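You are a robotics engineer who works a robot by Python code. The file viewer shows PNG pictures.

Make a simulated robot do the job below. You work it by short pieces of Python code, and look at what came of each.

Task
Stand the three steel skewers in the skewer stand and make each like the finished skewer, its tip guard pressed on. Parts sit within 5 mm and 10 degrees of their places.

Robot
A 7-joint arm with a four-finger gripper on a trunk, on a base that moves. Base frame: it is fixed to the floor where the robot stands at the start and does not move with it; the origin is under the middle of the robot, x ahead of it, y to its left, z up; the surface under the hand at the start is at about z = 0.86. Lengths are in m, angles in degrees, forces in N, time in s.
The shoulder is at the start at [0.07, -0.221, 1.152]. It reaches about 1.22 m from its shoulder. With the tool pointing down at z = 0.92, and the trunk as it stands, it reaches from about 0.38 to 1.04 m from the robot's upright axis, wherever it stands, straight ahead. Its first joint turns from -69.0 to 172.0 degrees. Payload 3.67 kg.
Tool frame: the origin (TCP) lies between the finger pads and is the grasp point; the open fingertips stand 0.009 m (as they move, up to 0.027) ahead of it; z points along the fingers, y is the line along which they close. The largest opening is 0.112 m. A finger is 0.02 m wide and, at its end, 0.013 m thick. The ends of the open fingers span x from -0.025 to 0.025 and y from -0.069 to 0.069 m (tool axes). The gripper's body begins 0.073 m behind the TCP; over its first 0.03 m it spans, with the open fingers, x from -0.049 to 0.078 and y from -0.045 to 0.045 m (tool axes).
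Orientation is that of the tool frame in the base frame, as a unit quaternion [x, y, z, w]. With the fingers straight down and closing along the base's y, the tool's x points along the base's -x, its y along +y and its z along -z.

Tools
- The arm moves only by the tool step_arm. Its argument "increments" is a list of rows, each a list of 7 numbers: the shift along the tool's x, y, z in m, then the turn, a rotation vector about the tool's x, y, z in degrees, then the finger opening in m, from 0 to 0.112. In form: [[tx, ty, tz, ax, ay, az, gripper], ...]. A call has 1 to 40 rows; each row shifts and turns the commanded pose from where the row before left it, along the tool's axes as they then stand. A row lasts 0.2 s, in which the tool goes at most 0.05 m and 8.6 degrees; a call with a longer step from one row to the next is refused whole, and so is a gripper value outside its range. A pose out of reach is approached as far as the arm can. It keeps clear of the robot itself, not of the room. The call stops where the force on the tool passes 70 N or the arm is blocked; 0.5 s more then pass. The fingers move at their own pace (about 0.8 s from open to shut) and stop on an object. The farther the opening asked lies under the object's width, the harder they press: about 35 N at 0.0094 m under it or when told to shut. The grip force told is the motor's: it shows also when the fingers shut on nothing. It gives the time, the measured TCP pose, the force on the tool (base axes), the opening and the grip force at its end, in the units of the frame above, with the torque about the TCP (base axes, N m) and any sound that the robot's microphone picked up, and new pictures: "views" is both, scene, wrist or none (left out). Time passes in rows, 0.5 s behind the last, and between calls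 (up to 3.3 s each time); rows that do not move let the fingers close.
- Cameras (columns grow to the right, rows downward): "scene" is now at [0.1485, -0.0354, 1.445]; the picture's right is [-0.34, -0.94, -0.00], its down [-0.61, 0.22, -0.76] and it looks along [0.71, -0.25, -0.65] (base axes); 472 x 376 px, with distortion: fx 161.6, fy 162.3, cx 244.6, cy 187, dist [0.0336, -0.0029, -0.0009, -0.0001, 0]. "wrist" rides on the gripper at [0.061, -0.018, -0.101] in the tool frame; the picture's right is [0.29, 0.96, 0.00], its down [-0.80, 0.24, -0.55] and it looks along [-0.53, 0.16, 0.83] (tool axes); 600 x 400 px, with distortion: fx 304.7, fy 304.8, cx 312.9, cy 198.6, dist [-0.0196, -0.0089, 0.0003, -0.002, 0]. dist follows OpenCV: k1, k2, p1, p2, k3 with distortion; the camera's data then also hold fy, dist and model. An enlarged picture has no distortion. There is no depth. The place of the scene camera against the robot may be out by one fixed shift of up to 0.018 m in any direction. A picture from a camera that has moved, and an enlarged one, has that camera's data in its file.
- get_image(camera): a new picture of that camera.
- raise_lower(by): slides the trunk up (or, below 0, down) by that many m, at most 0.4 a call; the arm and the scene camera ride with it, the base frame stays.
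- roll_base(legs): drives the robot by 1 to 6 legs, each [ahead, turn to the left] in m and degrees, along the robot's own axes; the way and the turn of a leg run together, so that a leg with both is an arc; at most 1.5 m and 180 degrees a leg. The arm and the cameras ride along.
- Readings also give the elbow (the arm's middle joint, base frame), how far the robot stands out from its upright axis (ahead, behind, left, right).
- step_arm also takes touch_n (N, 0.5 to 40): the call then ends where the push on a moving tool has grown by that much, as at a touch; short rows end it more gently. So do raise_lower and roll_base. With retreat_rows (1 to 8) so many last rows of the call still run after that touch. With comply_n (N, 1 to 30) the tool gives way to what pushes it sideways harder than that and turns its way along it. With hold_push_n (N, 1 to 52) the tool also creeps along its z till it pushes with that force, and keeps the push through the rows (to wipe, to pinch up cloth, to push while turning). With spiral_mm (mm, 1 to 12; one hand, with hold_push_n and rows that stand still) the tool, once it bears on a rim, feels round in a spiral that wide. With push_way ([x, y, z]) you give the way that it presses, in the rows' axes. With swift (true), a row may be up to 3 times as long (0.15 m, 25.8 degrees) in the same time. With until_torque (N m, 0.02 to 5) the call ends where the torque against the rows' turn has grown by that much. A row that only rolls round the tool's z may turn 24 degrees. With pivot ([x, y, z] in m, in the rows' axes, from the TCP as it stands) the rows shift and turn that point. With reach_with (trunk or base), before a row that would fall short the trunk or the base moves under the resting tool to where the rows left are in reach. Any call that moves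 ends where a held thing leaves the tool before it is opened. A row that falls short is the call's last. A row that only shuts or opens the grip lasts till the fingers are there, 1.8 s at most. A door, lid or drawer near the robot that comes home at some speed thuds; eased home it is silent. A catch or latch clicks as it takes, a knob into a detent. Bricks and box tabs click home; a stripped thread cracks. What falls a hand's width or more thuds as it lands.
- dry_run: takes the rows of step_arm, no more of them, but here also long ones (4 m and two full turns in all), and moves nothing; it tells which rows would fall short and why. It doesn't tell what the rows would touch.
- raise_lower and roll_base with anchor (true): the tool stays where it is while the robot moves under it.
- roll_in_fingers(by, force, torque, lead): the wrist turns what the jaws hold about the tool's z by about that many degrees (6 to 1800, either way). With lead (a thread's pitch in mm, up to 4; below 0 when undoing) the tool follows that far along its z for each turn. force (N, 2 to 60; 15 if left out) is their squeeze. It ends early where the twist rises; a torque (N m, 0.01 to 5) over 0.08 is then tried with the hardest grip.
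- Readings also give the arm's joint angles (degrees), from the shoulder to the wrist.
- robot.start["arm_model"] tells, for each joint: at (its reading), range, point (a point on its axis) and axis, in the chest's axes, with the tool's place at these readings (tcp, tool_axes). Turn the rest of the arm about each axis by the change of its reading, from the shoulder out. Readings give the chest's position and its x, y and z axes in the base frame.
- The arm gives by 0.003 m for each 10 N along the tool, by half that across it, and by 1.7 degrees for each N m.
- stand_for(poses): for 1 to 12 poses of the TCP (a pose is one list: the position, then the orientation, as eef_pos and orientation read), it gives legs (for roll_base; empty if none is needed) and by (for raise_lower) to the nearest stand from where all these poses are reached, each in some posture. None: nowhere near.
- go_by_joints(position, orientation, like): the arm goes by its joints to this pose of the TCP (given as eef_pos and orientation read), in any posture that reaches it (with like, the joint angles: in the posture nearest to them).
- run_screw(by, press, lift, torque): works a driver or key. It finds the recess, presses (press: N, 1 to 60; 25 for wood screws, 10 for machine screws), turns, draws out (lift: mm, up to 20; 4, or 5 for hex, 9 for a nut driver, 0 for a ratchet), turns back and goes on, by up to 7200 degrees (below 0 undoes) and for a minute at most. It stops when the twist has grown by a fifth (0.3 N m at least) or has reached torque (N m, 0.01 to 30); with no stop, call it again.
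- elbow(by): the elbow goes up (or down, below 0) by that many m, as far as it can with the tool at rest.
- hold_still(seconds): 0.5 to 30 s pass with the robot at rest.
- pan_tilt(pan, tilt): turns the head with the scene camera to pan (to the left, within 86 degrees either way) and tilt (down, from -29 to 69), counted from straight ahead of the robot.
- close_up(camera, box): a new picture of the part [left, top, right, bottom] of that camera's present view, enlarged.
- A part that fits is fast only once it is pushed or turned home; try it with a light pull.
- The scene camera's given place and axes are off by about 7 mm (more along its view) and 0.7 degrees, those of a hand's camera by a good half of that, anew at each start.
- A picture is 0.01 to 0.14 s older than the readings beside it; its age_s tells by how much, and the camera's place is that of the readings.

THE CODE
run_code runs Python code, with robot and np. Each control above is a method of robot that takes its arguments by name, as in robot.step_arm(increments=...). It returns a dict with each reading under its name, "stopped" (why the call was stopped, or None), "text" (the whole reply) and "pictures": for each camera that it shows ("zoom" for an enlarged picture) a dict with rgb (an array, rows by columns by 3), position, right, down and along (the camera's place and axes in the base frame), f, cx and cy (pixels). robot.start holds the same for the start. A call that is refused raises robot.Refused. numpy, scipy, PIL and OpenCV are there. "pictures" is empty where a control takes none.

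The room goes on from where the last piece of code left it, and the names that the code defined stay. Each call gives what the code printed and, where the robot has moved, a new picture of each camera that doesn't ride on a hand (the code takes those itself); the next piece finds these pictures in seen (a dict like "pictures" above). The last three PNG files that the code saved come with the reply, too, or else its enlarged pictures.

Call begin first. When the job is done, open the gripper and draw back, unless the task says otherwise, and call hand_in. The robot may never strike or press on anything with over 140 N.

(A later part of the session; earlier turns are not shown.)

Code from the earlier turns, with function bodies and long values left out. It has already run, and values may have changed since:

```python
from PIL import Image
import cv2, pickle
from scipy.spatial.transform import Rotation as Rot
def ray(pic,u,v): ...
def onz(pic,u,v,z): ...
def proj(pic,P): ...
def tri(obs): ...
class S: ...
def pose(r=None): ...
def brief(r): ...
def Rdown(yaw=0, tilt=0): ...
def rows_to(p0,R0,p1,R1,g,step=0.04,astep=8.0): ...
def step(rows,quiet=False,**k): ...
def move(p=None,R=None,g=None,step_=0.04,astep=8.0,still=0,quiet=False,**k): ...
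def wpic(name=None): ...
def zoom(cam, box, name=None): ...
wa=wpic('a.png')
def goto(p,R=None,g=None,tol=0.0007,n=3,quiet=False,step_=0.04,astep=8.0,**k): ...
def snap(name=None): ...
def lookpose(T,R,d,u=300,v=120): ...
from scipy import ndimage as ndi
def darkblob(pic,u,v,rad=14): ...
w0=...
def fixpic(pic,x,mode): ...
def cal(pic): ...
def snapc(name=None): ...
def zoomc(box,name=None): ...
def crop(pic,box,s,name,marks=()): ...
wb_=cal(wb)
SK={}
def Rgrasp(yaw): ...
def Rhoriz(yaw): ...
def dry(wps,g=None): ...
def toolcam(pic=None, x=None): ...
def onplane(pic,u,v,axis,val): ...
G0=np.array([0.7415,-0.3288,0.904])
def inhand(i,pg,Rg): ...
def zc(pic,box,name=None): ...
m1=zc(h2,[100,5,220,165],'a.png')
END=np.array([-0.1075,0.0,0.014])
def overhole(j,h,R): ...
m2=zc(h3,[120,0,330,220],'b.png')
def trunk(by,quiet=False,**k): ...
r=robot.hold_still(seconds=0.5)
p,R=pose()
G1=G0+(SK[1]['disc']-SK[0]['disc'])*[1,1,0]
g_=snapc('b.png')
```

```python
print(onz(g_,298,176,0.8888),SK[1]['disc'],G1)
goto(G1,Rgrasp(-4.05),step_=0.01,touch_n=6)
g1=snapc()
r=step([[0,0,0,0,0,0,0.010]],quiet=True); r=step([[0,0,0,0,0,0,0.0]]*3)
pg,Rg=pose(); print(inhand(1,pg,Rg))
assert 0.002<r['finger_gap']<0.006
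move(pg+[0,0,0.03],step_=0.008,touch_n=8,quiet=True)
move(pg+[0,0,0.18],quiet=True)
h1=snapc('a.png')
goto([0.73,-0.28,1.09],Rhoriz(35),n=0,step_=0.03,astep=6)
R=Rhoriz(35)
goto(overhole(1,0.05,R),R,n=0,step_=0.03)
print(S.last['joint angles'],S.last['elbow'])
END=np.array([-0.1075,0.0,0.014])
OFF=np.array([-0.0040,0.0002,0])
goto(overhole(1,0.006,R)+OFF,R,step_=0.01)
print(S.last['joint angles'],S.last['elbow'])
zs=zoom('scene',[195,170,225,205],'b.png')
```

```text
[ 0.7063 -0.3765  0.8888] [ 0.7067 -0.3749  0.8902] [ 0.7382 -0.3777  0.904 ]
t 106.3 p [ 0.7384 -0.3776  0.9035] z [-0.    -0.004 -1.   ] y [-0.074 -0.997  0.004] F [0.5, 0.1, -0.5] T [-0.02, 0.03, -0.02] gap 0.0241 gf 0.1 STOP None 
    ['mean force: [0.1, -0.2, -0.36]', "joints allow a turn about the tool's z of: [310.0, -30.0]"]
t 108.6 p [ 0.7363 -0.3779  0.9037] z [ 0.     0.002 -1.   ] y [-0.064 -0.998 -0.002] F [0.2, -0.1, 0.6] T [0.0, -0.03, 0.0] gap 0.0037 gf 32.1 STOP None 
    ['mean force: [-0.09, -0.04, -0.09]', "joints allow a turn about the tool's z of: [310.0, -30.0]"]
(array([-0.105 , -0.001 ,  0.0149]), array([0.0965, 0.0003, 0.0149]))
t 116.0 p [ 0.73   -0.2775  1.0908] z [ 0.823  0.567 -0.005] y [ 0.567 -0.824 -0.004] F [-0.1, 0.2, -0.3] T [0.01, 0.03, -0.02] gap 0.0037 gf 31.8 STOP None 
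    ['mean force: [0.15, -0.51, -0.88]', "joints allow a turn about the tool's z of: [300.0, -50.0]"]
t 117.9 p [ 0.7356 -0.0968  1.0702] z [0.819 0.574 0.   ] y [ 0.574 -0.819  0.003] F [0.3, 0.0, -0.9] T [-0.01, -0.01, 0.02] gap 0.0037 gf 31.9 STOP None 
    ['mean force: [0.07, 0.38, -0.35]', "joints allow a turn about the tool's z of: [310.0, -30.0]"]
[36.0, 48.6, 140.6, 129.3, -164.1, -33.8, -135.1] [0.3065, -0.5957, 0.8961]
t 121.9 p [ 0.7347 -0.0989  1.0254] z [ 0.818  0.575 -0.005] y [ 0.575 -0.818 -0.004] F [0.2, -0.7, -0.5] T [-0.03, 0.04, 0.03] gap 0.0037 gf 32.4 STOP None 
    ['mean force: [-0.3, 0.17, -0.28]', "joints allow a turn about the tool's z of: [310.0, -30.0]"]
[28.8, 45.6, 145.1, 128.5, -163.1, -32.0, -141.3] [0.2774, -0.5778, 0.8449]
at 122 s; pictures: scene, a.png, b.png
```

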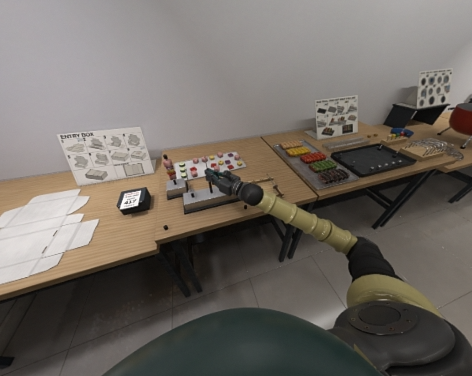

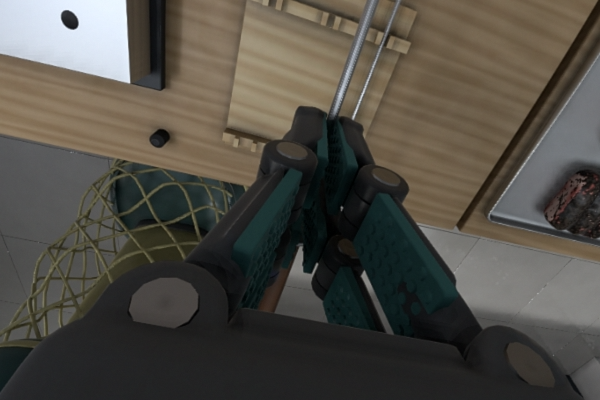

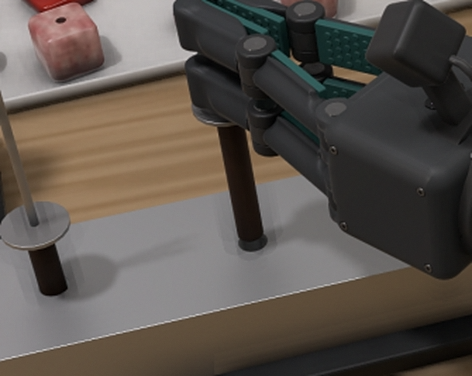

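```python
crop(zs,[213,195,293,275],6,'a.png')
r=trunk(-0.005,touch_n=4)
p,R=pose(); print('end',p+R.apply(END))
zs=zoom('scene',[195,170,225,205]); crop(zs,[213,185,293,265],6,'b.png')
```

```text
t 122.9 p [ 0.7328 -0.0977  1.0213] z [ 0.817  0.577 -0.004] y [ 0.577 -0.817 -0.007] F [-0.4, 0.8, -0.4] T [-0.02, 0.02, 0.04] gap 0.0037 gf 32.3 STOP None 
end [ 0.7435 -0.0892  0.9138]
at 123 s; pictures: scene, a.png, b.png
```

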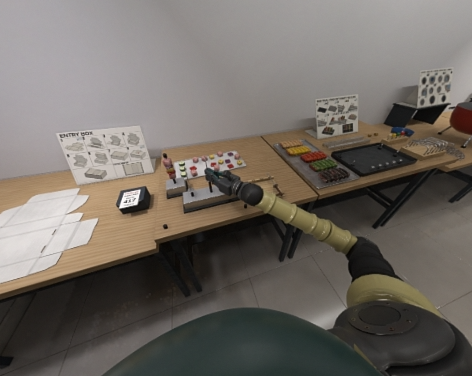

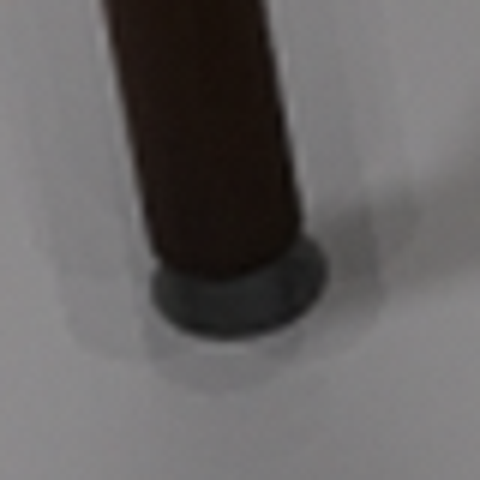

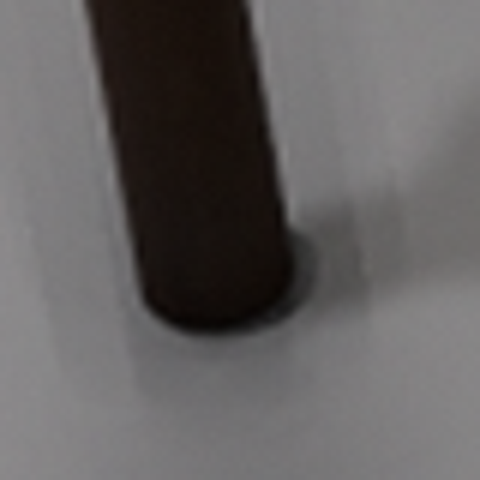

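```python
p,R=pose()
move(p+[0.0012,-0.0008,0],still=1)
for i in range(6):
    r=trunk(-0.008,touch_n=6)
    p,R=pose(); print('end',p+R.apply(END))
    if r['stopped']: break
zs=zoom('scene',[180,150,240,210],'a.png')
```

```text
t 123.4 p [ 0.7355 -0.0998  1.0203] z [ 0.819  0.573 -0.003] y [ 0.573 -0.819 -0.005] F [0.1, 0.2, 0.3] T [0.0, 0.03, -0.05] gap 0.0037 gf 31.5 STOP None 
    ["joints allow a turn about the tool's z of: [310.0, -30.0]"]
t 124.6 p [ 0.7354 -0.0992  1.0125] z [ 0.818  0.575 -0.005] y [ 0.575 -0.818 -0.004] F [0.4, -0.1, -0.7] T [0.0, 0.03, -0.01] gap 0.0037 gf 31.8 STOP None 
end [ 0.7462 -0.091   0.9049]
t 125.7 p [ 0.7349 -0.0995  1.0045] z [ 0.819  0.573 -0.005] y [ 0.573 -0.819 -0.006] F [0.2, 0.6, -0.3] T [0.01, 0.02, -0.03] gap 0.0037 gf 31.9 STOP None 
end [ 0.7455 -0.0913  0.8969]
t 126.8 p [ 0.7342 -0.0999  0.9962] z [ 0.818  0.576 -0.004] y [ 0.576 -0.818 -0.006] F [0.4, -0.9, -0.4] T [0.01, 0.04, 0.01] gap 0.0037 gf 31.6 STOP None 
end [ 0.7449 -0.0916  0.8886]
t 127.8 p [ 0.7355 -0.0987  0.9891] z [ 0.818  0.575 -0.005] y [ 0.575 -0.818 -0.006] F [-0.5, -0.2, -0.4] T [0.02, -0.01, 0.02] gap 0.0037 gf 31.3 STOP None 
end [ 0.7461 -0.0904  0.8815]
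t 128.9 p [ 0.7349 -0.099   0.9811] z [ 0.819  0.574 -0.003] y [ 0.574 -0.819 -0.004] F [-0.9, 0.8, -0.1] T [-0.02, -0.02, 0.01] gap 0.0037 gf 31.3 STOP None 
end [ 0.7458 -0.0908  0.8736]
t 129.9 p [ 0.734  -0.1003  0.98  ] z [0.82  0.572 0.001] y [ 0.572 -0.82   0.003] F [0.2, 0.7, 2.0] T [0.03, -0.14, -0.02] gap 0.0037 gf 31.5 STOP the force on the tool changed by as much as was asked; the commanded pose is now the measured one 
    ['stopped: the force on the tool changed by as much as was asked; the commanded pose is now the measured one']
end [ 0.7457 -0.0925  0.8725]
at 130 s; pictures: scene, a.png
```

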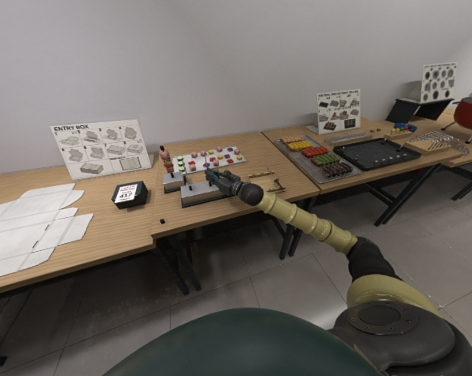

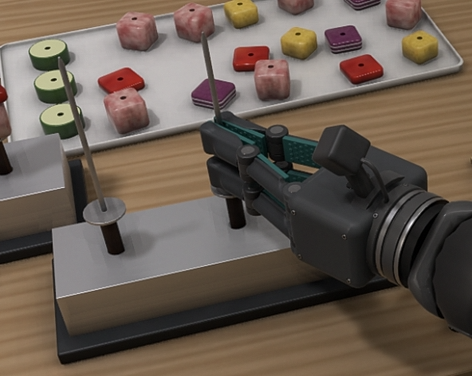

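```python
r=trunk(-0.006,touch_n=12)
step([[0,0,0,0,0,0,0.03]]*2)
i2=snapc('a.png')
trunk(0.05,quiet=True)
p,R=pose()
move(p+R.apply([0,0,-0.05]),step_=0.02,quiet=True)
move([0.70,-0.2,1.12],R,quiet=True)
move([0.73,-0.33,1.1],R,quiet=True); print(S.last['elbow'])
move([0.74,-0.42,1.08],Rgrasp(-4.05),astep=6); print(S.last['elbow'],S.last['joint angles'])
G2=G0+(SK[2]['disc']-SK[0]['disc'])*[1,1,0]+[0,-0.0005,0]
goto(G2+[0,0,0.05],Rgrasp(-4.05),g=0.024); print(S.last['elbow'],S.last['joint angles'])
g_=snapc('b.png')
```

```text
t 131.1 p [ 0.7327 -0.1     0.9801] z [0.817 0.577 0.013] y [ 0.577 -0.817  0.004] F [0.0, -0.4, 1.0] T [0.09, -0.01, 0.0] gap 0.0037 gf 31.5 STOP the force on the tool changed by as much as was asked; the commanded pose is now the measured one 
    ['stopped: the force on the tool changed by as much as was asked; the commanded pose is now the measured one']
t 131.9 p [ 0.7341 -0.1     0.979 ] z [0.817 0.577 0.011] y [ 0.577 -0.817  0.003] F [-0.2, -0.6, -0.4] T [0.02, 0.01, -0.02] gap 0.03 gf 0.0 STOP None 
    ['mean force: [-0.13, 0.11, 0.17]', "joints allow a turn about the tool's z of: [310.0, -30.0]"]
[0.1492, -0.7292, 1.0862]
t 140.8 p [ 0.7382 -0.4231  1.0822] z [ 0.01   0.004 -1.   ] y [-0.074 -0.997 -0.004] F [0.2, -0.1, -0.5] T [0.02, -0.01, 0.0] gap 0.03 gf 0.1 STOP None 
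    ["joints allow a turn about the tool's z of: [310.0, -30.0]"]
[0.3421, -0.662, 1.1661] [83.7, 62.2, 111.8, 99.0, -90.6, -105.8, -139.6]
t 144.5 p [ 0.7344 -0.4289  0.9537] z [ 0.     0.004 -1.   ] y [-0.076 -0.997 -0.004] F [-0.2, -0.2, -0.2] T [0.0, 0.02, 0.0] gap 0.0241 gf 0.1 STOP None 
    ['mean force: [0.52, -0.18, -0.38]', "joints allow a turn about the tool's z of: [310.0, -30.0]"]
[0.3233, -0.6758, 1.1353] [79.9, 64.4, 103.3, 100.6, -93.5, -94.8, -140.2]
at 145 s; pictures: scene, a.png, b.png
```

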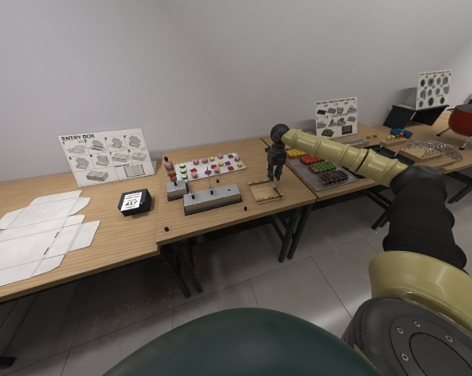

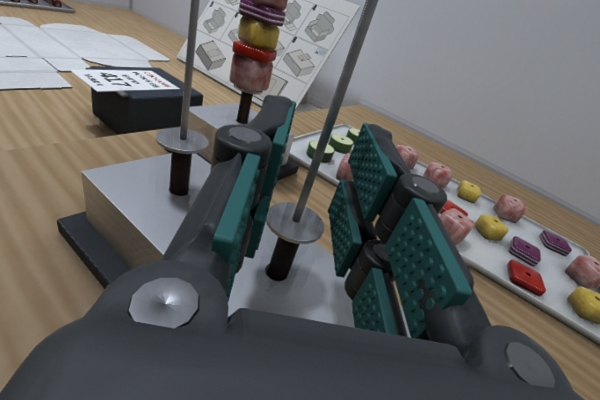

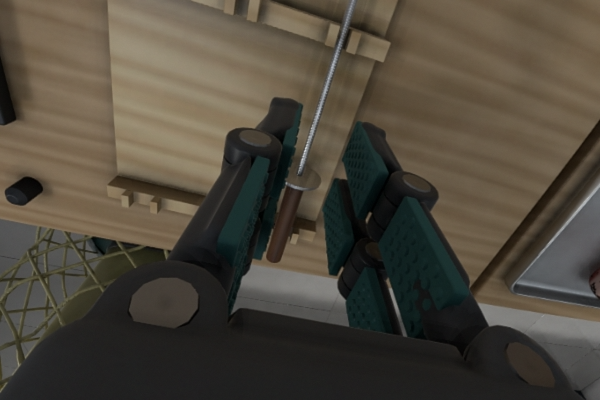

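```python
goto(G2,Rgrasp(-4.05),step_=0.01,touch_n=6)
r=step([[0,0,0,0,0,0,0.010]],quiet=True); r=step([[0,0,0,0,0,0,0.0]]*3)
pg,Rg=pose(); print(inhand(2,pg,Rg))
assert 0.002<r['finger_gap']<0.006
move(pg+[0,0,0.03],step_=0.008,touch_n=8,quiet=True)
move(pg+[0,0,0.18],quiet=True)
h1=snapc('a.png')
goto([0.73,-0.32,1.09],Rhoriz(35),n=0,step_=0.03,astep=6)
R=Rhoriz(35)
goto(overhole(2,0.05,R),R,n=0,step_=0.03)
OFF=np.array([-0.0032,-0.001,0])
goto(overhole(2,0.004,R)+OFF,R,step_=0.01)
print(S.last['joint angles'],S.last['elbow'])
p,R=pose(); print('end',p+R.apply(END))
zs=zoom('scene',[212,168,242,203],'b.png')
```

```text
t 149.5 p [ 0.7343 -0.4283  0.9039] z [ 0.002  0.006 -1.   ] y [-0.07  -0.998 -0.006] F [0.0, -0.5, 0.7] T [0.03, -0.02, 0.0] gap 0.0241 gf 0.0 STOP None 
    ['mean force: [0.15, 0.26, 0.24]', "joints allow a turn about the tool's z of: [310.0, -30.0]"]
t 151.1 p [ 0.7346 -0.4285  0.9043] z [ 0.002  0.008 -1.   ] y [-0.07  -0.998 -0.008] F [0.1, 0.3, 0.0] T [-0.02, -0.04, 0.01] gap 0.0035 gf 31.5 STOP None 
    ['mean force: [0.18, 0.03, 0.32]', "joints allow a turn about the tool's z of: [310.0, -30.0]"]
(array([-0.1064, -0.001 ,  0.0153]), array([ 0.0948, -0.001 ,  0.0157]))
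t 158.7 p [ 0.728  -0.3206  1.093 ] z [ 0.818  0.575 -0.007] y [ 0.575 -0.818 -0.001] F [-0.7, -1.0, 0.5] T [-0.01, 0.0, 0.01] gap 0.0035 gf 32.0 STOP None 
    ['mean force: [-0.1, 0.1, 0.02]', "joints allow a turn about the tool's z of: [290.0, -50.0]"]
t 160.4 p [ 0.7389 -0.1863  1.0684] z [0.819 0.574 0.006] y [ 0.574 -0.819  0.   ] F [-0.3, 0.5, -1.2] T [-0.02, -0.02, 0.01] gap 0.0035 gf 31.6 STOP None 
    ['mean force: [0.39, 0.18, -0.56]', "joints allow a turn about the tool's z of: [310.0, -40.0]"]
t 162.7 p [ 0.7316 -0.1886  1.0237] z [ 0.818  0.575 -0.005] y [ 0.575 -0.818 -0.002] F [0.2, 0.8, 0.5] T [0.01, 0.01, 0.01] gap 0.0035 gf 31.7 STOP None 
    ['mean force: [0.46, 0.09, -0.45]', "joints allow a turn about the tool's z of: [300.0, -40.0]"]
[27.4, 59.6, 145.3, 127.6, -163.9, -20.6, -131.5] [0.2236, -0.6608, 0.929]
end [ 0.7425 -0.1807  0.9161]
at 163 s; pictures: scene, a.png, b.png
```

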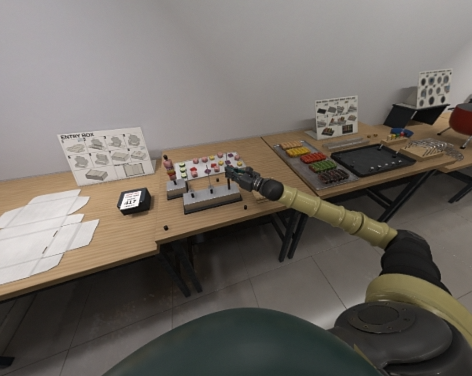

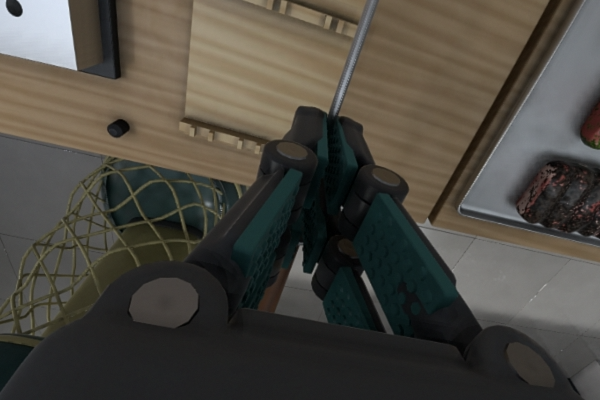

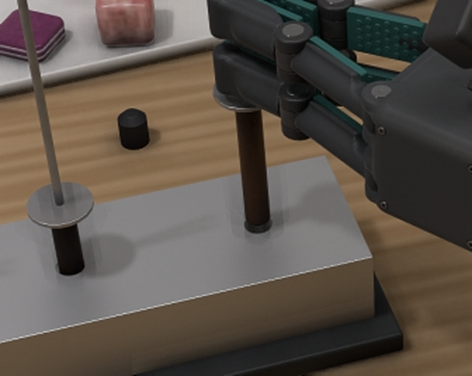

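```python
for i in range(7):
    r=trunk(-0.008,touch_n=5)
    p,R=pose(); print('end',p+R.apply(END))
    if r['stopped']: break
zs=zoom('scene',[185,150,250,210],'a.png')
```

```text
t 163.9 p [ 0.731  -0.1878  1.0149] z [0.818 0.575 0.001] y [ 0.575 -0.818 -0.003] F [0.1, -0.3, 0.3] T [-0.14, -0.06, -0.03] gap 0.0035 gf 31.6 STOP None 
end [ 0.7424 -0.1795  0.9074]
t 165.0 p [ 0.7309 -0.1896  1.0075] z [ 0.817  0.577 -0.001] y [ 0.577 -0.817 -0.006] F [0.6, -1.6, -0.3] T [-0.13, -0.03, -0.03] gap 0.0035 gf 31.6 STOP None 
end [ 0.7419 -0.181   0.9   ]
t 166.0 p [ 0.7306 -0.1888  0.999 ] z [ 0.819  0.573 -0.001] y [ 0.573 -0.819 -0.002] F [0.8, -1.4, 0.7] T [-0.1, -0.08, -0.03] gap 0.0035 gf 31.8 STOP None 
end [ 0.7419 -0.1807  0.8915]
t 167.1 p [ 0.7309 -0.1889  0.9918] z [ 0.818  0.576 -0.001] y [ 0.576 -0.818 -0.005] F [-0.2, -2.0, 0.2] T [-0.19, -0.02, -0.03] gap 0.0035 gf 31.9 STOP None 
end [ 0.7419 -0.1805  0.8843]
t 168.1 p [ 0.7305 -0.1895  0.9846] z [ 0.82   0.572 -0.001] y [ 0.572 -0.82  -0.003] F [0.6, -1.4, -0.7] T [-0.22, -0.01, -0.03] gap 0.0035 gf 32.1 STOP None 
end [ 0.7417 -0.1812  0.8771]
t 169.3 p [ 0.7303 -0.1888  0.9802] z [0.819 0.573 0.001] y [ 0.573 -0.819  0.002] F [0.6, -1.1, 2.0] T [-0.12, 0.02, -0.01] gap 0.0035 gf 31.7 STOP the force on the tool changed by as much as was asked; the commanded pose is now the measured one 
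    ['stopped: the force on the tool changed by as much as was asked; the commanded pose is now the measured one']
end [ 0.742  -0.1809  0.8727]
at 169 s; pictures: scene, a.png
```

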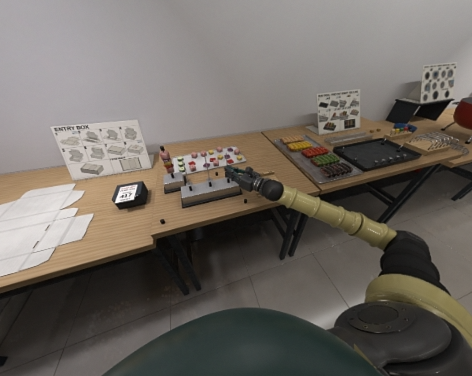

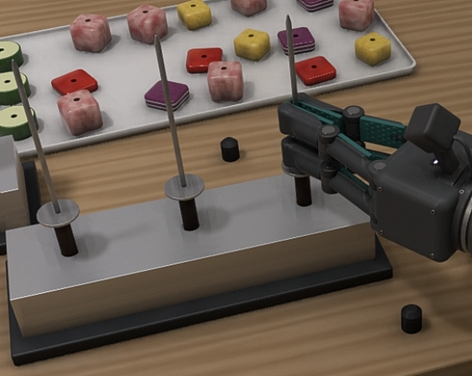

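```python
r=trunk(-0.006,touch_n=12)
step([[0,0,0,0,0,0,0.03]]*2)
i3=snapc('a.png')
trunk(0.05,quiet=True)
p,R=pose()
move(p+R.apply([0,0,-0.05]),step_=0.02,quiet=True)
move([0.70,-0.3,1.15],R,quiet=True)
move([0.72,-0.38,1.15],Rgrasp(0),astep=6); print(S.last['elbow'],S.last['joint angles'])
move([0.72,-0.38,1.15],Rdown(90),quiet=True)
move([0.72,-0.38,1.15],Rdown(0),g=0.112); print(S.last['elbow'],S.last['joint angles'],S.last['chest position'],S.last['stands out'])
```

```text
t 170.5 p [ 0.7305 -0.1888  0.9801] z [0.818 0.575 0.007] y [ 0.575 -0.818  0.005] F [0.7, -0.6, 1.5] T [-0.1, -0.02, 0.0] gap 0.0035 gf 32.3 STOP the force on the tool changed by as much as was asked; the commanded pose is now the measured one 
    ['stopped: the force on the tool changed by as much as was asked; the commanded pose is now the measured one']
t 171.2 p [ 0.7306 -0.1883  0.9778] z [0.819 0.574 0.009] y [ 0.574 -0.819  0.006] F [-0.6, 0.4, 0.2] T [0.0, 0.0, -0.04] gap 0.0299 gf 0.0 STOP None 
    ['mean force: [0.22, -0.13, 0.7]', "joints allow a turn about the tool's z of: [300.0, -40.0]"]
t 178.2 p [ 0.7213 -0.3804  1.15  ] z [ 0.004 -0.004 -1.   ] y [-0.004 -1.     0.004] F [1.1, 0.1, 0.2] T [0.04, 0.04, 0.01] gap 0.0299 gf 0.0 STOP None 
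    ["joints allow a turn about the tool's z of: [310.0, -30.0]"]
[0.3585, -0.655, 1.2146] [97.1, 60.0, 103.3, 100.2, -83.2, -108.4, -138.2]
t 183.8 p [ 0.7203 -0.3798  1.1495] z [-0.004 -0.002 -1.   ] y [ 0.004  1.    -0.002] F [-0.5, -0.1, -0.6] T [0.01, 0.0, 0.01] gap 0.112 gf 0.0 STOP None 
    ["joints allow a turn about the tool's z of: [130.0, -210.0]"]
[0.3342, -0.6561, 1.2873] [114.2, 60.2, 80.7, 100.0, -76.0, -99.7, 40.3] [0.0001, -0.0011, 1.1711] [0.781, 0.28, 0.3, 0.742]
at 184 s; pictures: scene, a.png
```

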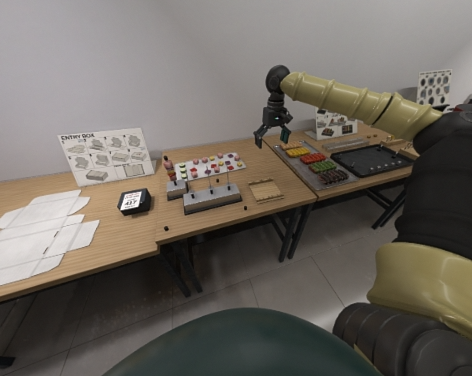

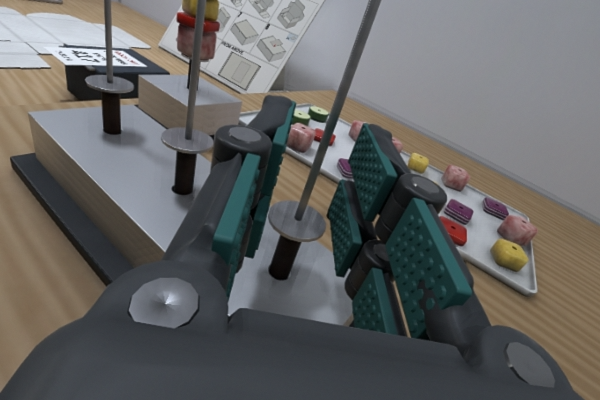

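```python
r=robot.elbow(by=0.35); S.last=r; brief(r); print(r['elbow'],r['joint angles'])
wa_=cal(wa)
for n,a,b in [('yel',(284,265),(294,262)),('red',(321,266),(340,263)),('oni',(313,289),(328,292)),('yel2',(336,296),(356,300))]:
    print(n,tri([(wa_,*a),(wb_,*b)]), onz(wb_,*b,0.87))
w0c=cal(w0)
for u,v in [(246,291),(272,296),(314,295),(303,252)]: print(onz(w0c,u,v,0.885))
R=Rdown(0)
goto([0.9,-0.3,1.17],R,n=0); print(S.last['elbow'])
ta=snapc('a.png')
```

```text
t 187.8 p [ 0.7204 -0.3807  1.1497] z [-0.004  0.002 -1.   ] y [0.002 1.    0.002] F [0.8, 0.4, 1.1] T [0.01, 0.02, 0.03] gap 0.112 gf 0.0 STOP None 
[0.3085, -0.3501, 1.6176] [156.0, 13.7, -5.2, 100.0, -12.6, -55.3, -3.1]
yel (array([ 0.9595, -0.3323,  0.9241]), [0.57, 0.57]) [ 1.0127 -0.321   0.87  ]
red (array([ 0.9695, -0.2689,  0.8987]), [0.93, 0.93]) [ 0.9954 -0.2575  0.87  ]
oni (array([ 1.0504, -0.2575,  0.8794]), [0.79, 0.79]) [ 1.06   -0.2538  0.87  ]
yel2 (array([ 1.0545, -0.2109,  0.8809]), [1.19, 1.19]) [ 1.0653 -0.2051  0.87  ]
[ 1.1431 -0.1086  0.885 ]
[ 1.1429 -0.052   0.885 ]
[1.1134 0.0339 0.885 ]
[ 0.9985 -0.0239  0.885 ]
t 189.6 p [ 0.9007 -0.2993  1.168 ] z [-0.002 -0.004 -1.   ] y [ 0.002  1.    -0.004] F [-0.1, 0.3, -0.3] T [-0.04, 0.01, -0.03] gap 0.112 gf 0.0 STOP None 
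    ['mean force: [0.75, 0.18, 0.31]', "joints allow a turn about the tool's z of: [200.0, -200.0]"]
[0.4398, -0.2872, 1.5313]
at 190 s; pictures: scene, a.png
```

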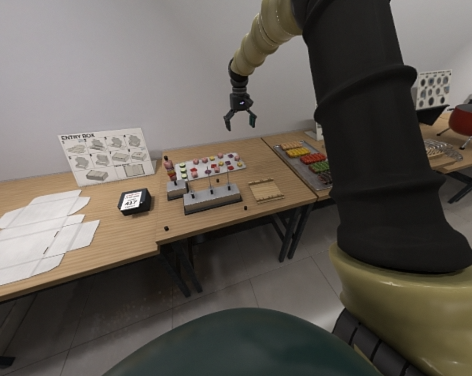

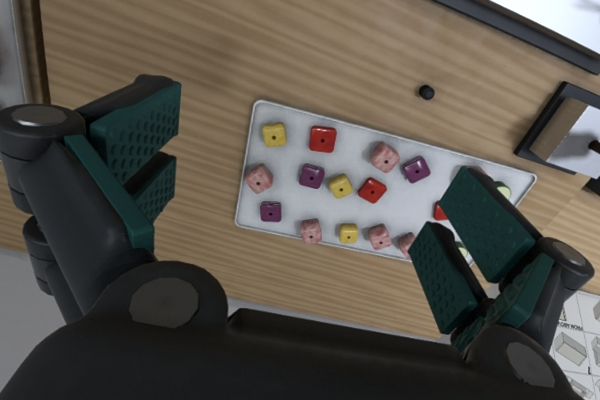

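```python
move([0.72,-0.3,1.2],Rdown(0),quiet=True)
r=robot.roll_base(legs=[[0.19,0]]); S.last=r; brief(r); print(r['robot x, y, heading'],r['chest position'],r['elbow'])
r=robot.pan_tilt(pan=-8,tilt=42); S.last=r
goto([1.0,-0.24,1.12],Rdown(0),n=0); print(S.last['elbow'])
tb=snapc('a.png')
goto([1.03,-0.08,1.14],Rdown(0),n=0); print(S.last['elbow'])
tc_=snapc('b.png')
```

```text
t 193.3 p [ 0.8962 -0.3045  1.2011] z [ 0.004  0.002 -1.   ] y [0.004 1.    0.002] F [0.2, -0.1, -0.8] T [0.01, -0.04, -0.01] gap 0.112 gf 0.0 STOP None 
[0.1849, 0.0003, -0.6] [0.1823, -0.0009, 1.1713] [0.467, -0.3005, 1.6409]
t 196.8 p [ 1.0004 -0.241   1.117 ] z [ 0.004  0.002 -1.   ] y [0.004 1.    0.002] F [0.1, -0.3, 0.7] T [0.0, 0.01, 0.06] gap 0.112 gf 0.0 STOP None 
    ['mean force: [0.2, 0.17, -0.24]', "joints allow a turn about the tool's z of: [100.0, -210.0]"]
[0.5781, -0.2628, 1.5728]
t 198.4 p [ 1.0272 -0.08    1.1404] z [-0.002 -0.004 -1.   ] y [-0.     1.    -0.004] F [0.7, -0.6, 0.0] T [0.02, -0.01, -0.01] gap 0.112 gf 0.0 STOP None 
    ['mean force: [-0.41, 0.52, -0.07]', "joints allow a turn about the tool's z of: [50.0, -220.0]"]
[0.5955, -0.1627, 1.5559]
at 198 s; pictures: scene, a.png, b.png
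```

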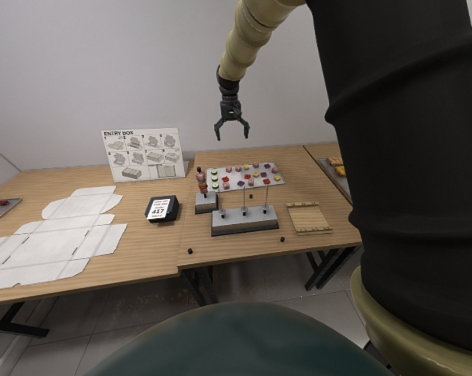

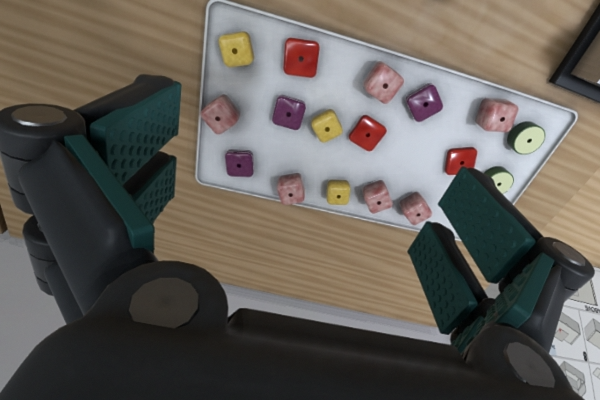

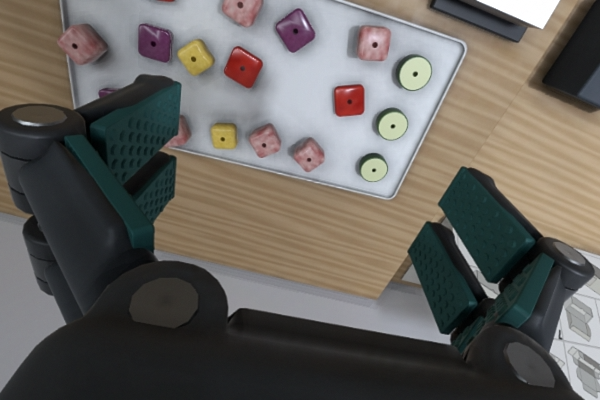

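```python
TV=[tb,tc_]
R=Rdown(0,-25)
goto(lookpose([1.06,-0.24,0.875],R,0.30,v=130),R,n=0); TV.append(snapc('a.png')); print(S.last['elbow'])
goto(lookpose([1.06,-0.09,0.875],R,0.30,v=130),R,n=0); TV.append(snapc('b.png')); print(S.last['elbow'])
R=Rdown(0,0)
goto([0.93,-0.14,1.14],R,n=0); TV.append(snapc('c.png'))
```

```text
t 200.4 p [ 1.0948 -0.2419  1.0561] z [-0.425  0.001 -0.905] y [-0.003  1.     0.003] F [-0.8, 0.8, -1.1] T [-0.02, -0.02, 0.01] gap 0.112 gf 0.1 STOP None 
    ['mean force: [0.27, -0.5, 0.33]', "joints allow a turn about the tool's z of: [190.0, -190.0]"]
[0.7226, -0.2456, 1.3847]
t 202.2 p [ 1.0936 -0.0903  1.0528] z [-0.424 -0.001 -0.906] y [-0.004  1.     0.001] F [0.2, 0.5, -0.9] T [0.02, 0.03, -0.03] gap 0.112 gf 0.0 STOP None 
    ['mean force: [-0.04, 0.4, -0.23]', "joints allow a turn about the tool's z of: [180.0, -200.0]"]
[0.7253, -0.1679, 1.3719]
t 204.3 p [ 0.9309 -0.1395  1.1401] z [ 0.002 -0.006 -1.   ] y [ 0.008  1.    -0.006] F [1.3, 0.6, 1.3] T [0.01, -0.01, 0.03] gap 0.112 gf 0.0 STOP None 
    ['mean force: [-0.28, -0.26, -0.14]', "joints allow a turn about the tool's z of: [70.0, -220.0]"]
at 204 s; pictures: scene, a.png, b.png, c.png
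```

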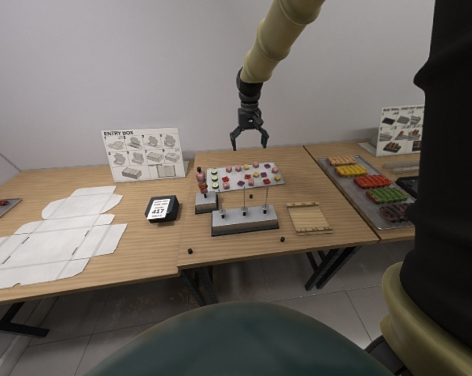

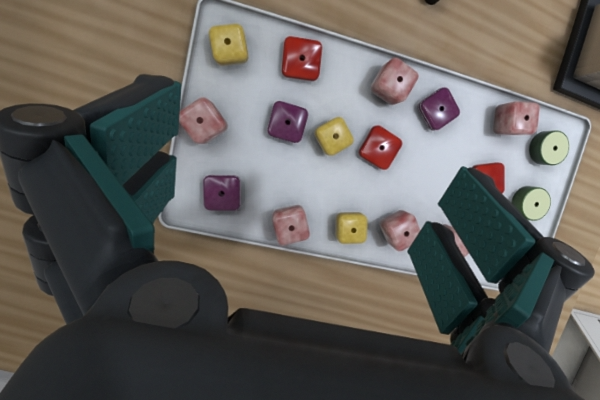

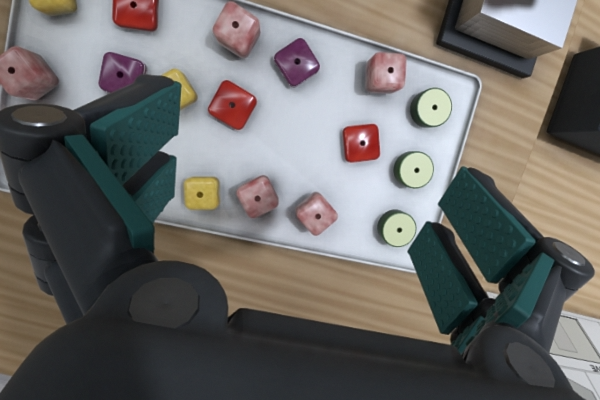

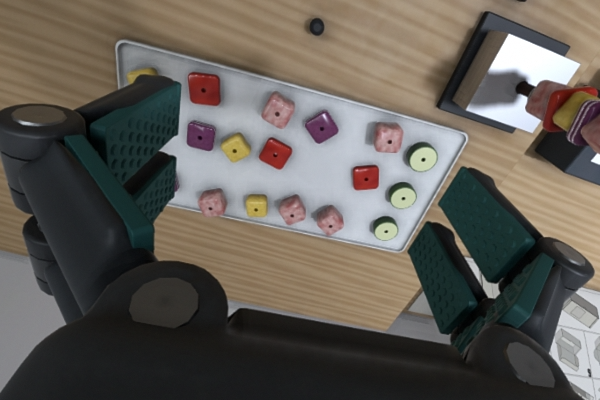

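```python
D={ # views: tb, tc_, TV2, TV3, TV4
'Y1':{0:(235,51),2:(227,42)},
'R1':{0:(301,58),2:(302,58),3:(134,10),4:(203,90)},
'M1':{0:(385,86),1:(241,8),2:(399,80),3:(235,24),4:(277,114)},
'O1':{0:(425,104),1:(296,31),2:(440,108),3:(297,62),4:(322,128)},
'M2':{0:(502,120),1:(375,44),2:(527,117),3:(391,71),4:(390,143)},
'M3':{0:(217,117),1:(74,46),2:(199,120),3:(11,70)},
'O2':{0:(289,114),1:(154,43),2:(287,121),3:(119,73),4:(200,137)},
'Y2':{0:(326,128),1:(193,59),2:(335,136),4:(234,151)},
'R2':{0:(368,134),1:(243,68),2:(382,148),3:(232,104),4:(275,154)},
'R3':{0:(462,162),1:(350,101),3:(362,143),4:(366,179)},
'O3':{0:(239,165),2:(222,194)},
'M4':{0:(290,195),2:(292,228),4:(211,208)},
'Y3':{0:(338,196),1:(223,139),2:(353,230),3:(200,194),4:(256,210)},
'M5':{0:(378,203),1:(265,145),2:(405,235),3:(258,199),4:(292,216)},
'M6':{0:(417,214),1:(309,159),3:(318,216),4:(331,226)},
'Z1':{0:(529,140),1:(416,74),2:(555,148),3:(434,107),4:(424,159)},
}
def dot(pic,u,v,rad=5):
    g=pic['rgb'].astype(float).max(2); u=int(round(u)); v=int(round(v))
    u0=max(u-rad,0); v0=max(v-rad,0)
    sub=g[v0:v+rad+1,u0:u+rad+1]
    hi=np.median(sub); lo=sub.min()
    w=np.clip((hi*0.85+0.15*lo-sub)/(hi-lo),0,1)
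    lab,n=ndi.label(w>0); k=lab[np.unravel_index(np.argmin(sub),sub.shape)]
    w=np.minimum(w,0.5)*(lab==k)
    c=ndi.center_of_mass(w); return c[1]+u0,c[0]+v0
PC={}
for n,d in D.items():
    P,e=tri([(TV[i],*dot(TV[i],*uv)) for i,uv in d.items()]); PC[n]=P; print(n,P,e)
def ortho(pic,c,z,hx,hy,res):
    # top view: up = +x, left = +y
    xs=c[0]+np.arange(hx,-hx,-res); ys=c[1]+np.arange(hy,-hy,-res)
    X,Y=np.meshgrid(xs,ys,indexing='ij')
    uv=proj(pic,np.stack([X.ravel(),Y.ravel(),np.full(X.size,z)],1)).astype(np.float32)
    return cv2.remap(pic['rgb'],uv[:,0].reshape(X.shape),uv[:,1].reshape(X.shape),cv2.INTER_CUBIC)
Image.fromarray(ortho(TV[2],[1.06,-0.16],0.875,0.11,0.23,0.0004)).save('a.png')
Image.fromarray(ortho(TV[3],[1.06,-0.10],0.875,0.11,0.2,0.0004)).save('b.png')
print('tray corner',tri([(TV[1],465,43),(TV[3],479,79),(TV[4],466,135),(TV[2],589,120)]))
```

```text
Y1 [ 1.005  -0.3215  0.8884] [0.07, 0.07]
R1 [ 0.9955 -0.2565  0.8733] [0.18, 1.44, 1.51, 0.48]
M1 [ 0.9914 -0.1664  0.8949] [0.43, 1.1, 1.25, 0.78, 0.43]
O1 [ 0.9992 -0.1095  0.8782] [0.55, 0.73, 1.2, 0.91, 0.18]
M2 [ 0.9851 -0.0274  0.8953] [0.54, 0.89, 1.2, 0.89, 0.35]
M3 [ 1.0772 -0.3275  0.8936] [0.34, 0.88, 0.98, 0.51]
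O2 [ 1.0558 -0.2542  0.8771] [0.28, 0.88, 0.87, 0.59, 0.39]
Y2 [ 1.0562 -0.2078  0.8873] [0.36, 1.11, 0.6, 0.37]
R2 [ 1.0533 -0.157   0.8752] [0.62, 0.9, 1.07, 0.78, 0.32]
R3 [ 1.0531 -0.0275  0.8758] [1.31, 0.44, 0.5, 1.26]
O3 [ 1.1369 -0.2975  0.8783] [0.21, 0.21]
M4 [ 1.1497 -0.2261  0.895 ] [0.25, 0.33, 0.11]
Y3 [ 1.1399 -0.1642  0.8866] [0.44, 0.68, 0.81, 0.67, 0.51]
M5 [ 1.1289 -0.113   0.8949] [0.58, 0.7, 0.97, 0.79, 0.42]
M6 [ 1.1322 -0.0543  0.8937] [0.52, 0.62, 0.16, 0.16]
Z1 [0.9996 0.0307 0.8818] [0.51, 0.75, 1.21, 0.96, 0.37]
tray corner (array([0.9552, 0.0731, 0.8716]), [0.71, 1.8, 0.23, 1.49])
at 204 s; pictures: a.png, b.png
```

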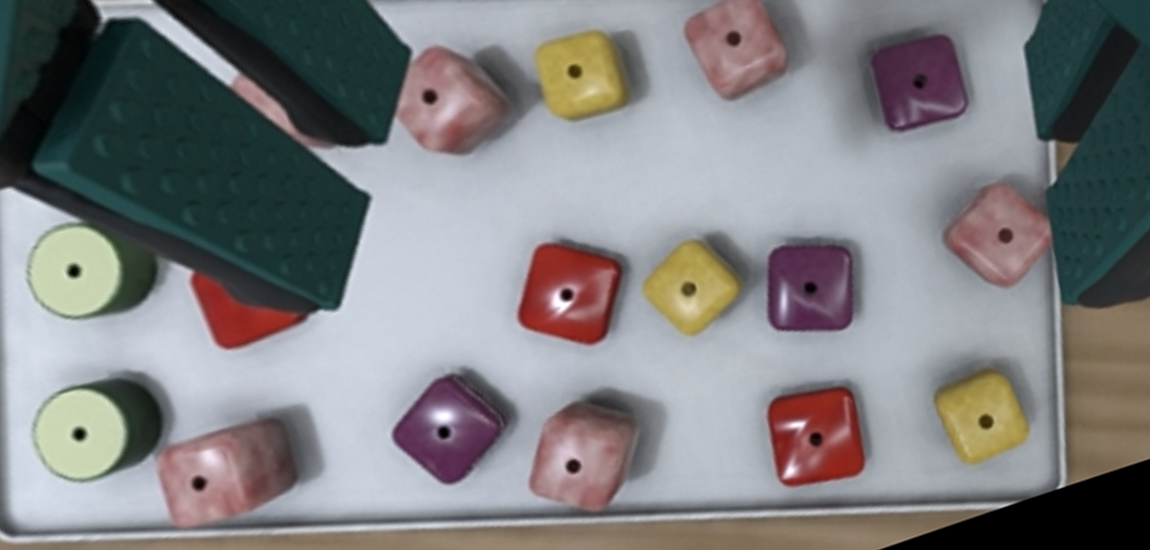

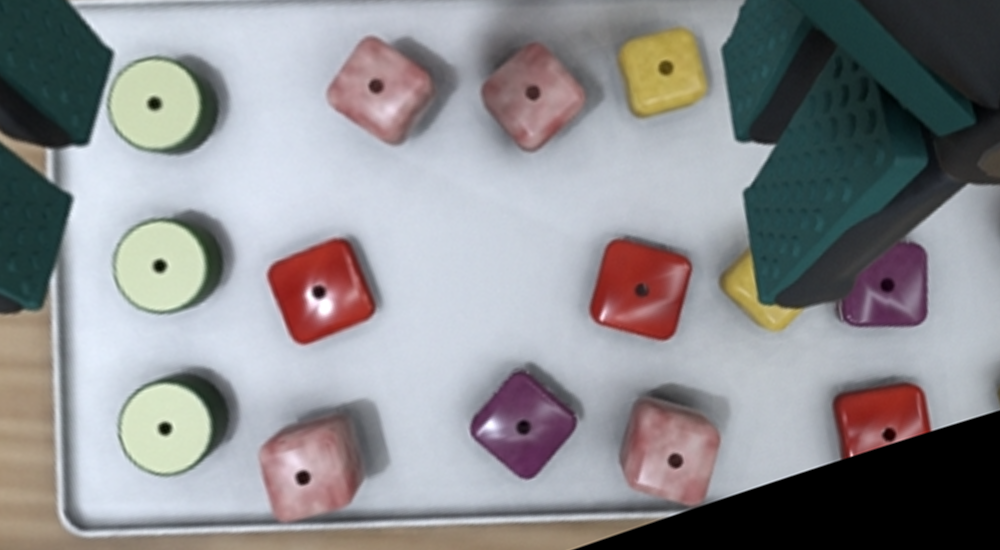

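```python
TOP=dict(M=0.8945,Y=0.887,O=0.878,R=0.875,Z=0.882)
best=dict(Y1=2,R1=2,M1=3,O1=3,M2=3,M3=0,O2=2,Y2=2,R2=2,R3=3,O3=2,M4=2,Y3=3,M5=3,M6=3)
def piecemask(im):
    f=cv2.GaussianBlur(im,(5,5),0).astype(float)
    r_,g_,b_=f[...,0],f[...,1],f[...,2]
    return ((r_-g_)/(f.sum(2)+30)>0.03)|((r_-b_)/(f.sum(2)+30)>0.06)
YAW={};SZ={};tiles=[]
for n,i in best.items():
    P=PC[n].copy(); z=TOP[n[0]]
    P=onz(TV[i],*dot(TV[i],*D[n][i]),z)
    im=ortho(TV[i],P,z-0.002,0.03,0.03,0.00025)
    m=piecemask(im); m=ndi.binary_fill_holes(ndi.binary_closing(m,iterations=3)); m=ndi.binary_opening(m,iterations=4)
    lab,k=ndi.label(m); m=lab==lab[120,120]
    pts=np.argwhere(m)[:,::-1].astype(np.float32)
    (cx,cy),(w,h),a=cv2.minAreaRect(pts)
    YAW[n]=(-a+45)%90-45; SZ[n]=(w/4,h/4)
    cv2.polylines(im,[cv2.boxPoints(((cx,cy),(w,h),a)).astype(np.int32)],True,(0,255,0),1)
    cv2.putText(im,n,(5,20),0,0.7,(0,0,255),2); tiles.append(im[:240,:240])
    print(n,round(YAW[n],1),np.round(SZ[n],1),np.round([(cx-120)/4,(cy-120)/4],1))
Image.fromarray(np.vstack([np.hstack(tiles[i:i+5]) for i in (0,5,10)])).save('a.png')
```

```text
Y1 24.2 [33.  30.8] [-1.  -1.8]
R1 9.2 [38.3 37.7] [ 0.  -0.4]
M1 -17.7 [36.5 35.5] [-1.9 -2.7]
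O1 -40.7 [34.4 35. ] [ 0.  -0.5]
M2 15.9 [36.  37.9] [ 2.7 -2.7]
M3 0.0 [58.2 51. ] [ 3.5 -0.1]
O2 0.0 [34.5 34.5] [0. 0.]
Y2 -45.0 [30.6 31.8] [ 1.1 -0.7]
R2 -14.5 [38.6 38.4] [ 0.5 -0.3]
R3 21.9 [37.5 38.5] [ 0.5 -0.1]
O3 14.3 [34.9 35. ] [ 0.  -0.1]
M4 29.1 [35.8 33.1] [1.3 1.8]
Y3 14.7 [31.5 32. ] [-1.  1.]
M5 42.6 [34.3 33.7] [-0.2  0.9]
M6 -35.1 [35.  33.4] [2.1 0.9]
at 204 s; pictures: a.png
```

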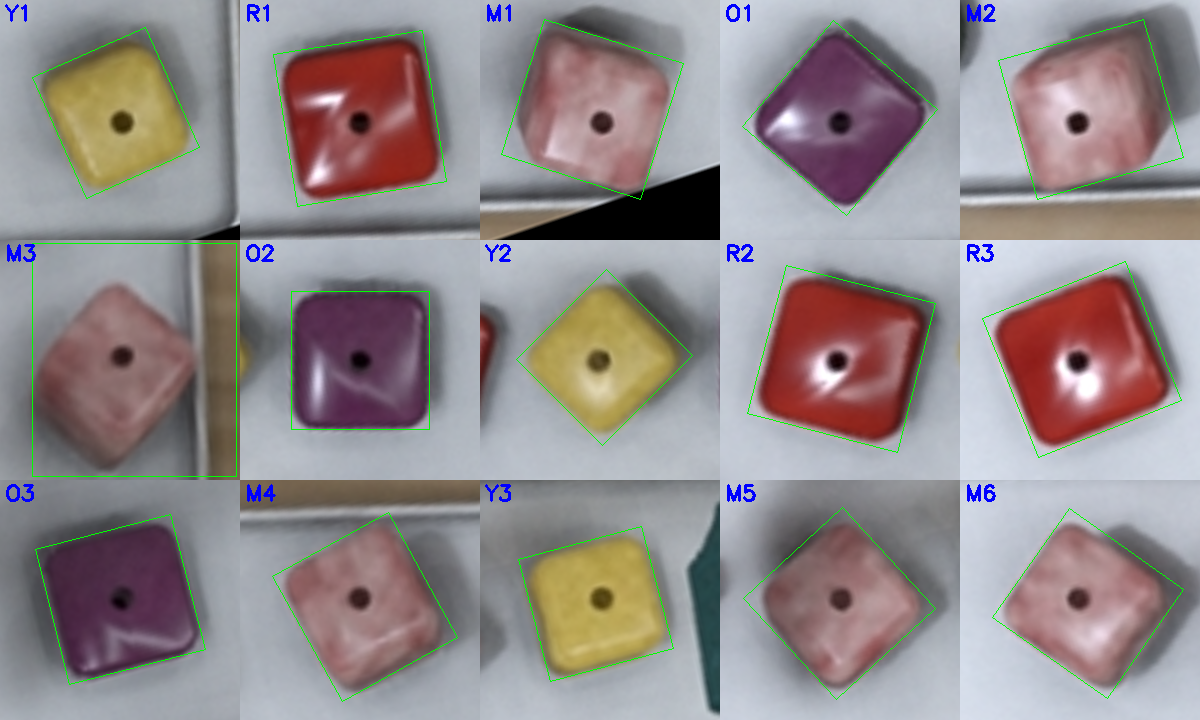

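```python
YAW['M3']=-41
MD=np.array([0.885,0.078,1.01])
R=Rdown(0,0)
goto(lookpose(MD,R,0.27,v=130),R,n=0); mv1=snapc(); u,v=proj(mv1,MD)[0]; mz1=zc(mv1,[u-80,v-80,u+80,v+100],'a.png')
R=Rdown(0,40)
P=lookpose(MD,R,0.27,v=100); print(P); P[2]=max(P[2],1.13); print(P)
goto(P,R,n=0); mv2=snapc(); u,v=proj(mv2,MD)[0]; print(u,v); mz2=zc(mv2,[u-80,max(v-90,0),u+80,max(v-90,0)+190],'b.png')
Image.fromarray(mv2['rgb']).save('c.png')
```

```text
t 207.0 p [0.848  0.0798 1.1602] z [-0.002  0.004 -1.   ] y [-0.01   1.     0.004] F [0.0, 0.1, -0.3] T [0.02, 0.01, 0.01] gap 0.112 gf 0.0 STOP None 
    ['mean force: [-0.11, 0.25, -0.11]', "joints allow a turn about the tool's z of: [20.0, -250.0]"]
[0.7752 0.0859 1.1232]
[0.7752 0.0859 1.13  ]
t 210.8 p [0.7779 0.0863 1.1302] z [ 0.646 -0.002 -0.763] y [ 0.001  1.    -0.002] F [-0.9, 0.0, 0.0] T [0.02, 0.03, 0.03] gap 0.112 gf 0.1 STOP None 
    ['mean force: [-0.08, 0.02, -0.34]', "joints allow a turn about the tool's z of: [60.0, -280.0]"]
302.7000907609524 90.39319525689562
at 211 s; pictures: scene, a.png, b.png, c.png
```

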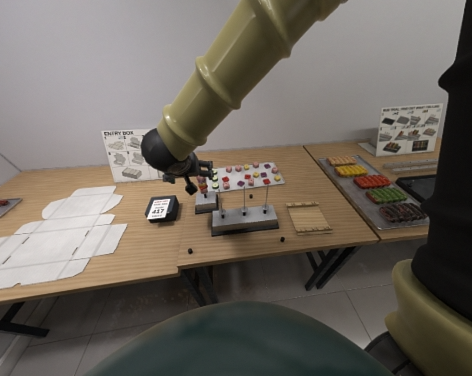

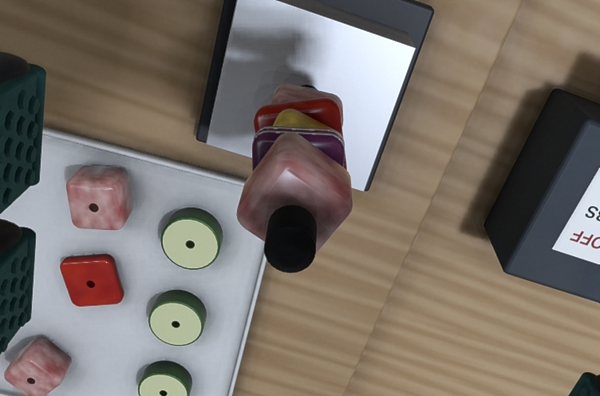

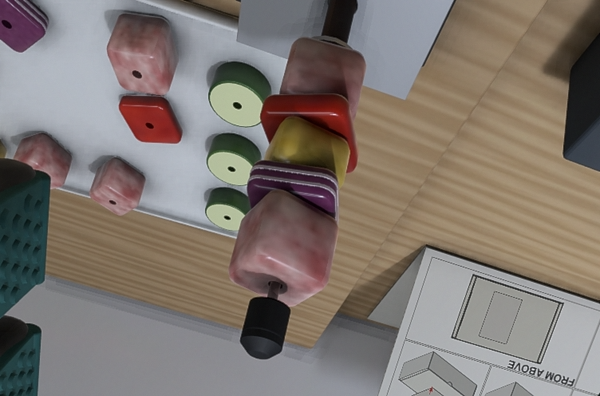

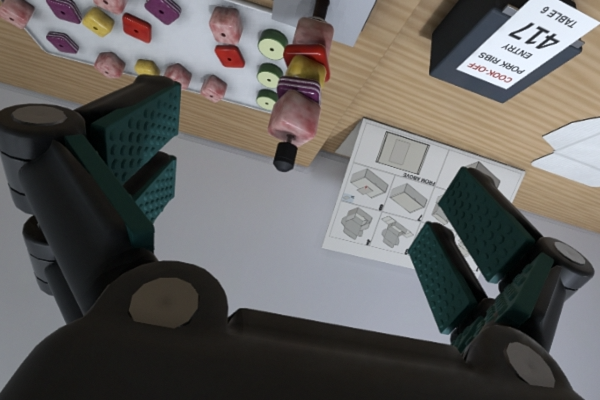

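```python
goto([0.80,0.08,1.18],Rdown(0),n=0,quiet=True)
print('meat top',tri([(mz2,276,287),(m1,303,96),(m2,353,129)]))
print('guard top',tri([(mz1,289,256),(mz2,260,348),(m1,302,34),(m2,359,76)]))
def wire(pics,c,levels,name,s=2):
    out=[]
    for pic,box in pics:
        l,t,r_,b=box
        im=cv2.resize(pic['rgb'][t:b,l:r_],None,fx=s,fy=s,interpolation=cv2.INTER_CUBIC).copy()
        for z,w,yaw in levels:
            sq=Rot.from_euler('z',yaw,degrees=True).apply(np.array([[1,1,0],[1,-1,0],[-1,-1,0],[-1,1,0]])*w/2)+[c[0],c[1],z]
            uv=(proj(pic,sq)-[l,t]+0.5)*s
            cv2.polylines(im,[uv.astype(np.int32)],True,(0,255,0),1,cv2.LINE_AA)
        out.append(im)
    Image.fromarray(np.hstack(out)).save(name)
MP=[(mz1,(220,0,380,396)),(mz2,(210,0,380,396)),(m1,(230,0,370,396)),(m2,(270,0,400,396))]
wire(MP,[0.8855,0.078],[(1.054,0.031,35),(1.024,0.033,12),(1.011,0.029,-15),(0.989,0.036,15),(0.979,0.031,0)],'a.png')
wire(MP,[0.8855,0.078],[],'b.png')
```

```text
meat top (array([0.8842, 0.0774, 1.0551]), [0.29, 0.38, 0.18])
guard top (array([0.8816, 0.0766, 1.0827]), [0.54, 0.26, 0.77, 1.04])
at 213 s; pictures: scene, a.png, b.png
```

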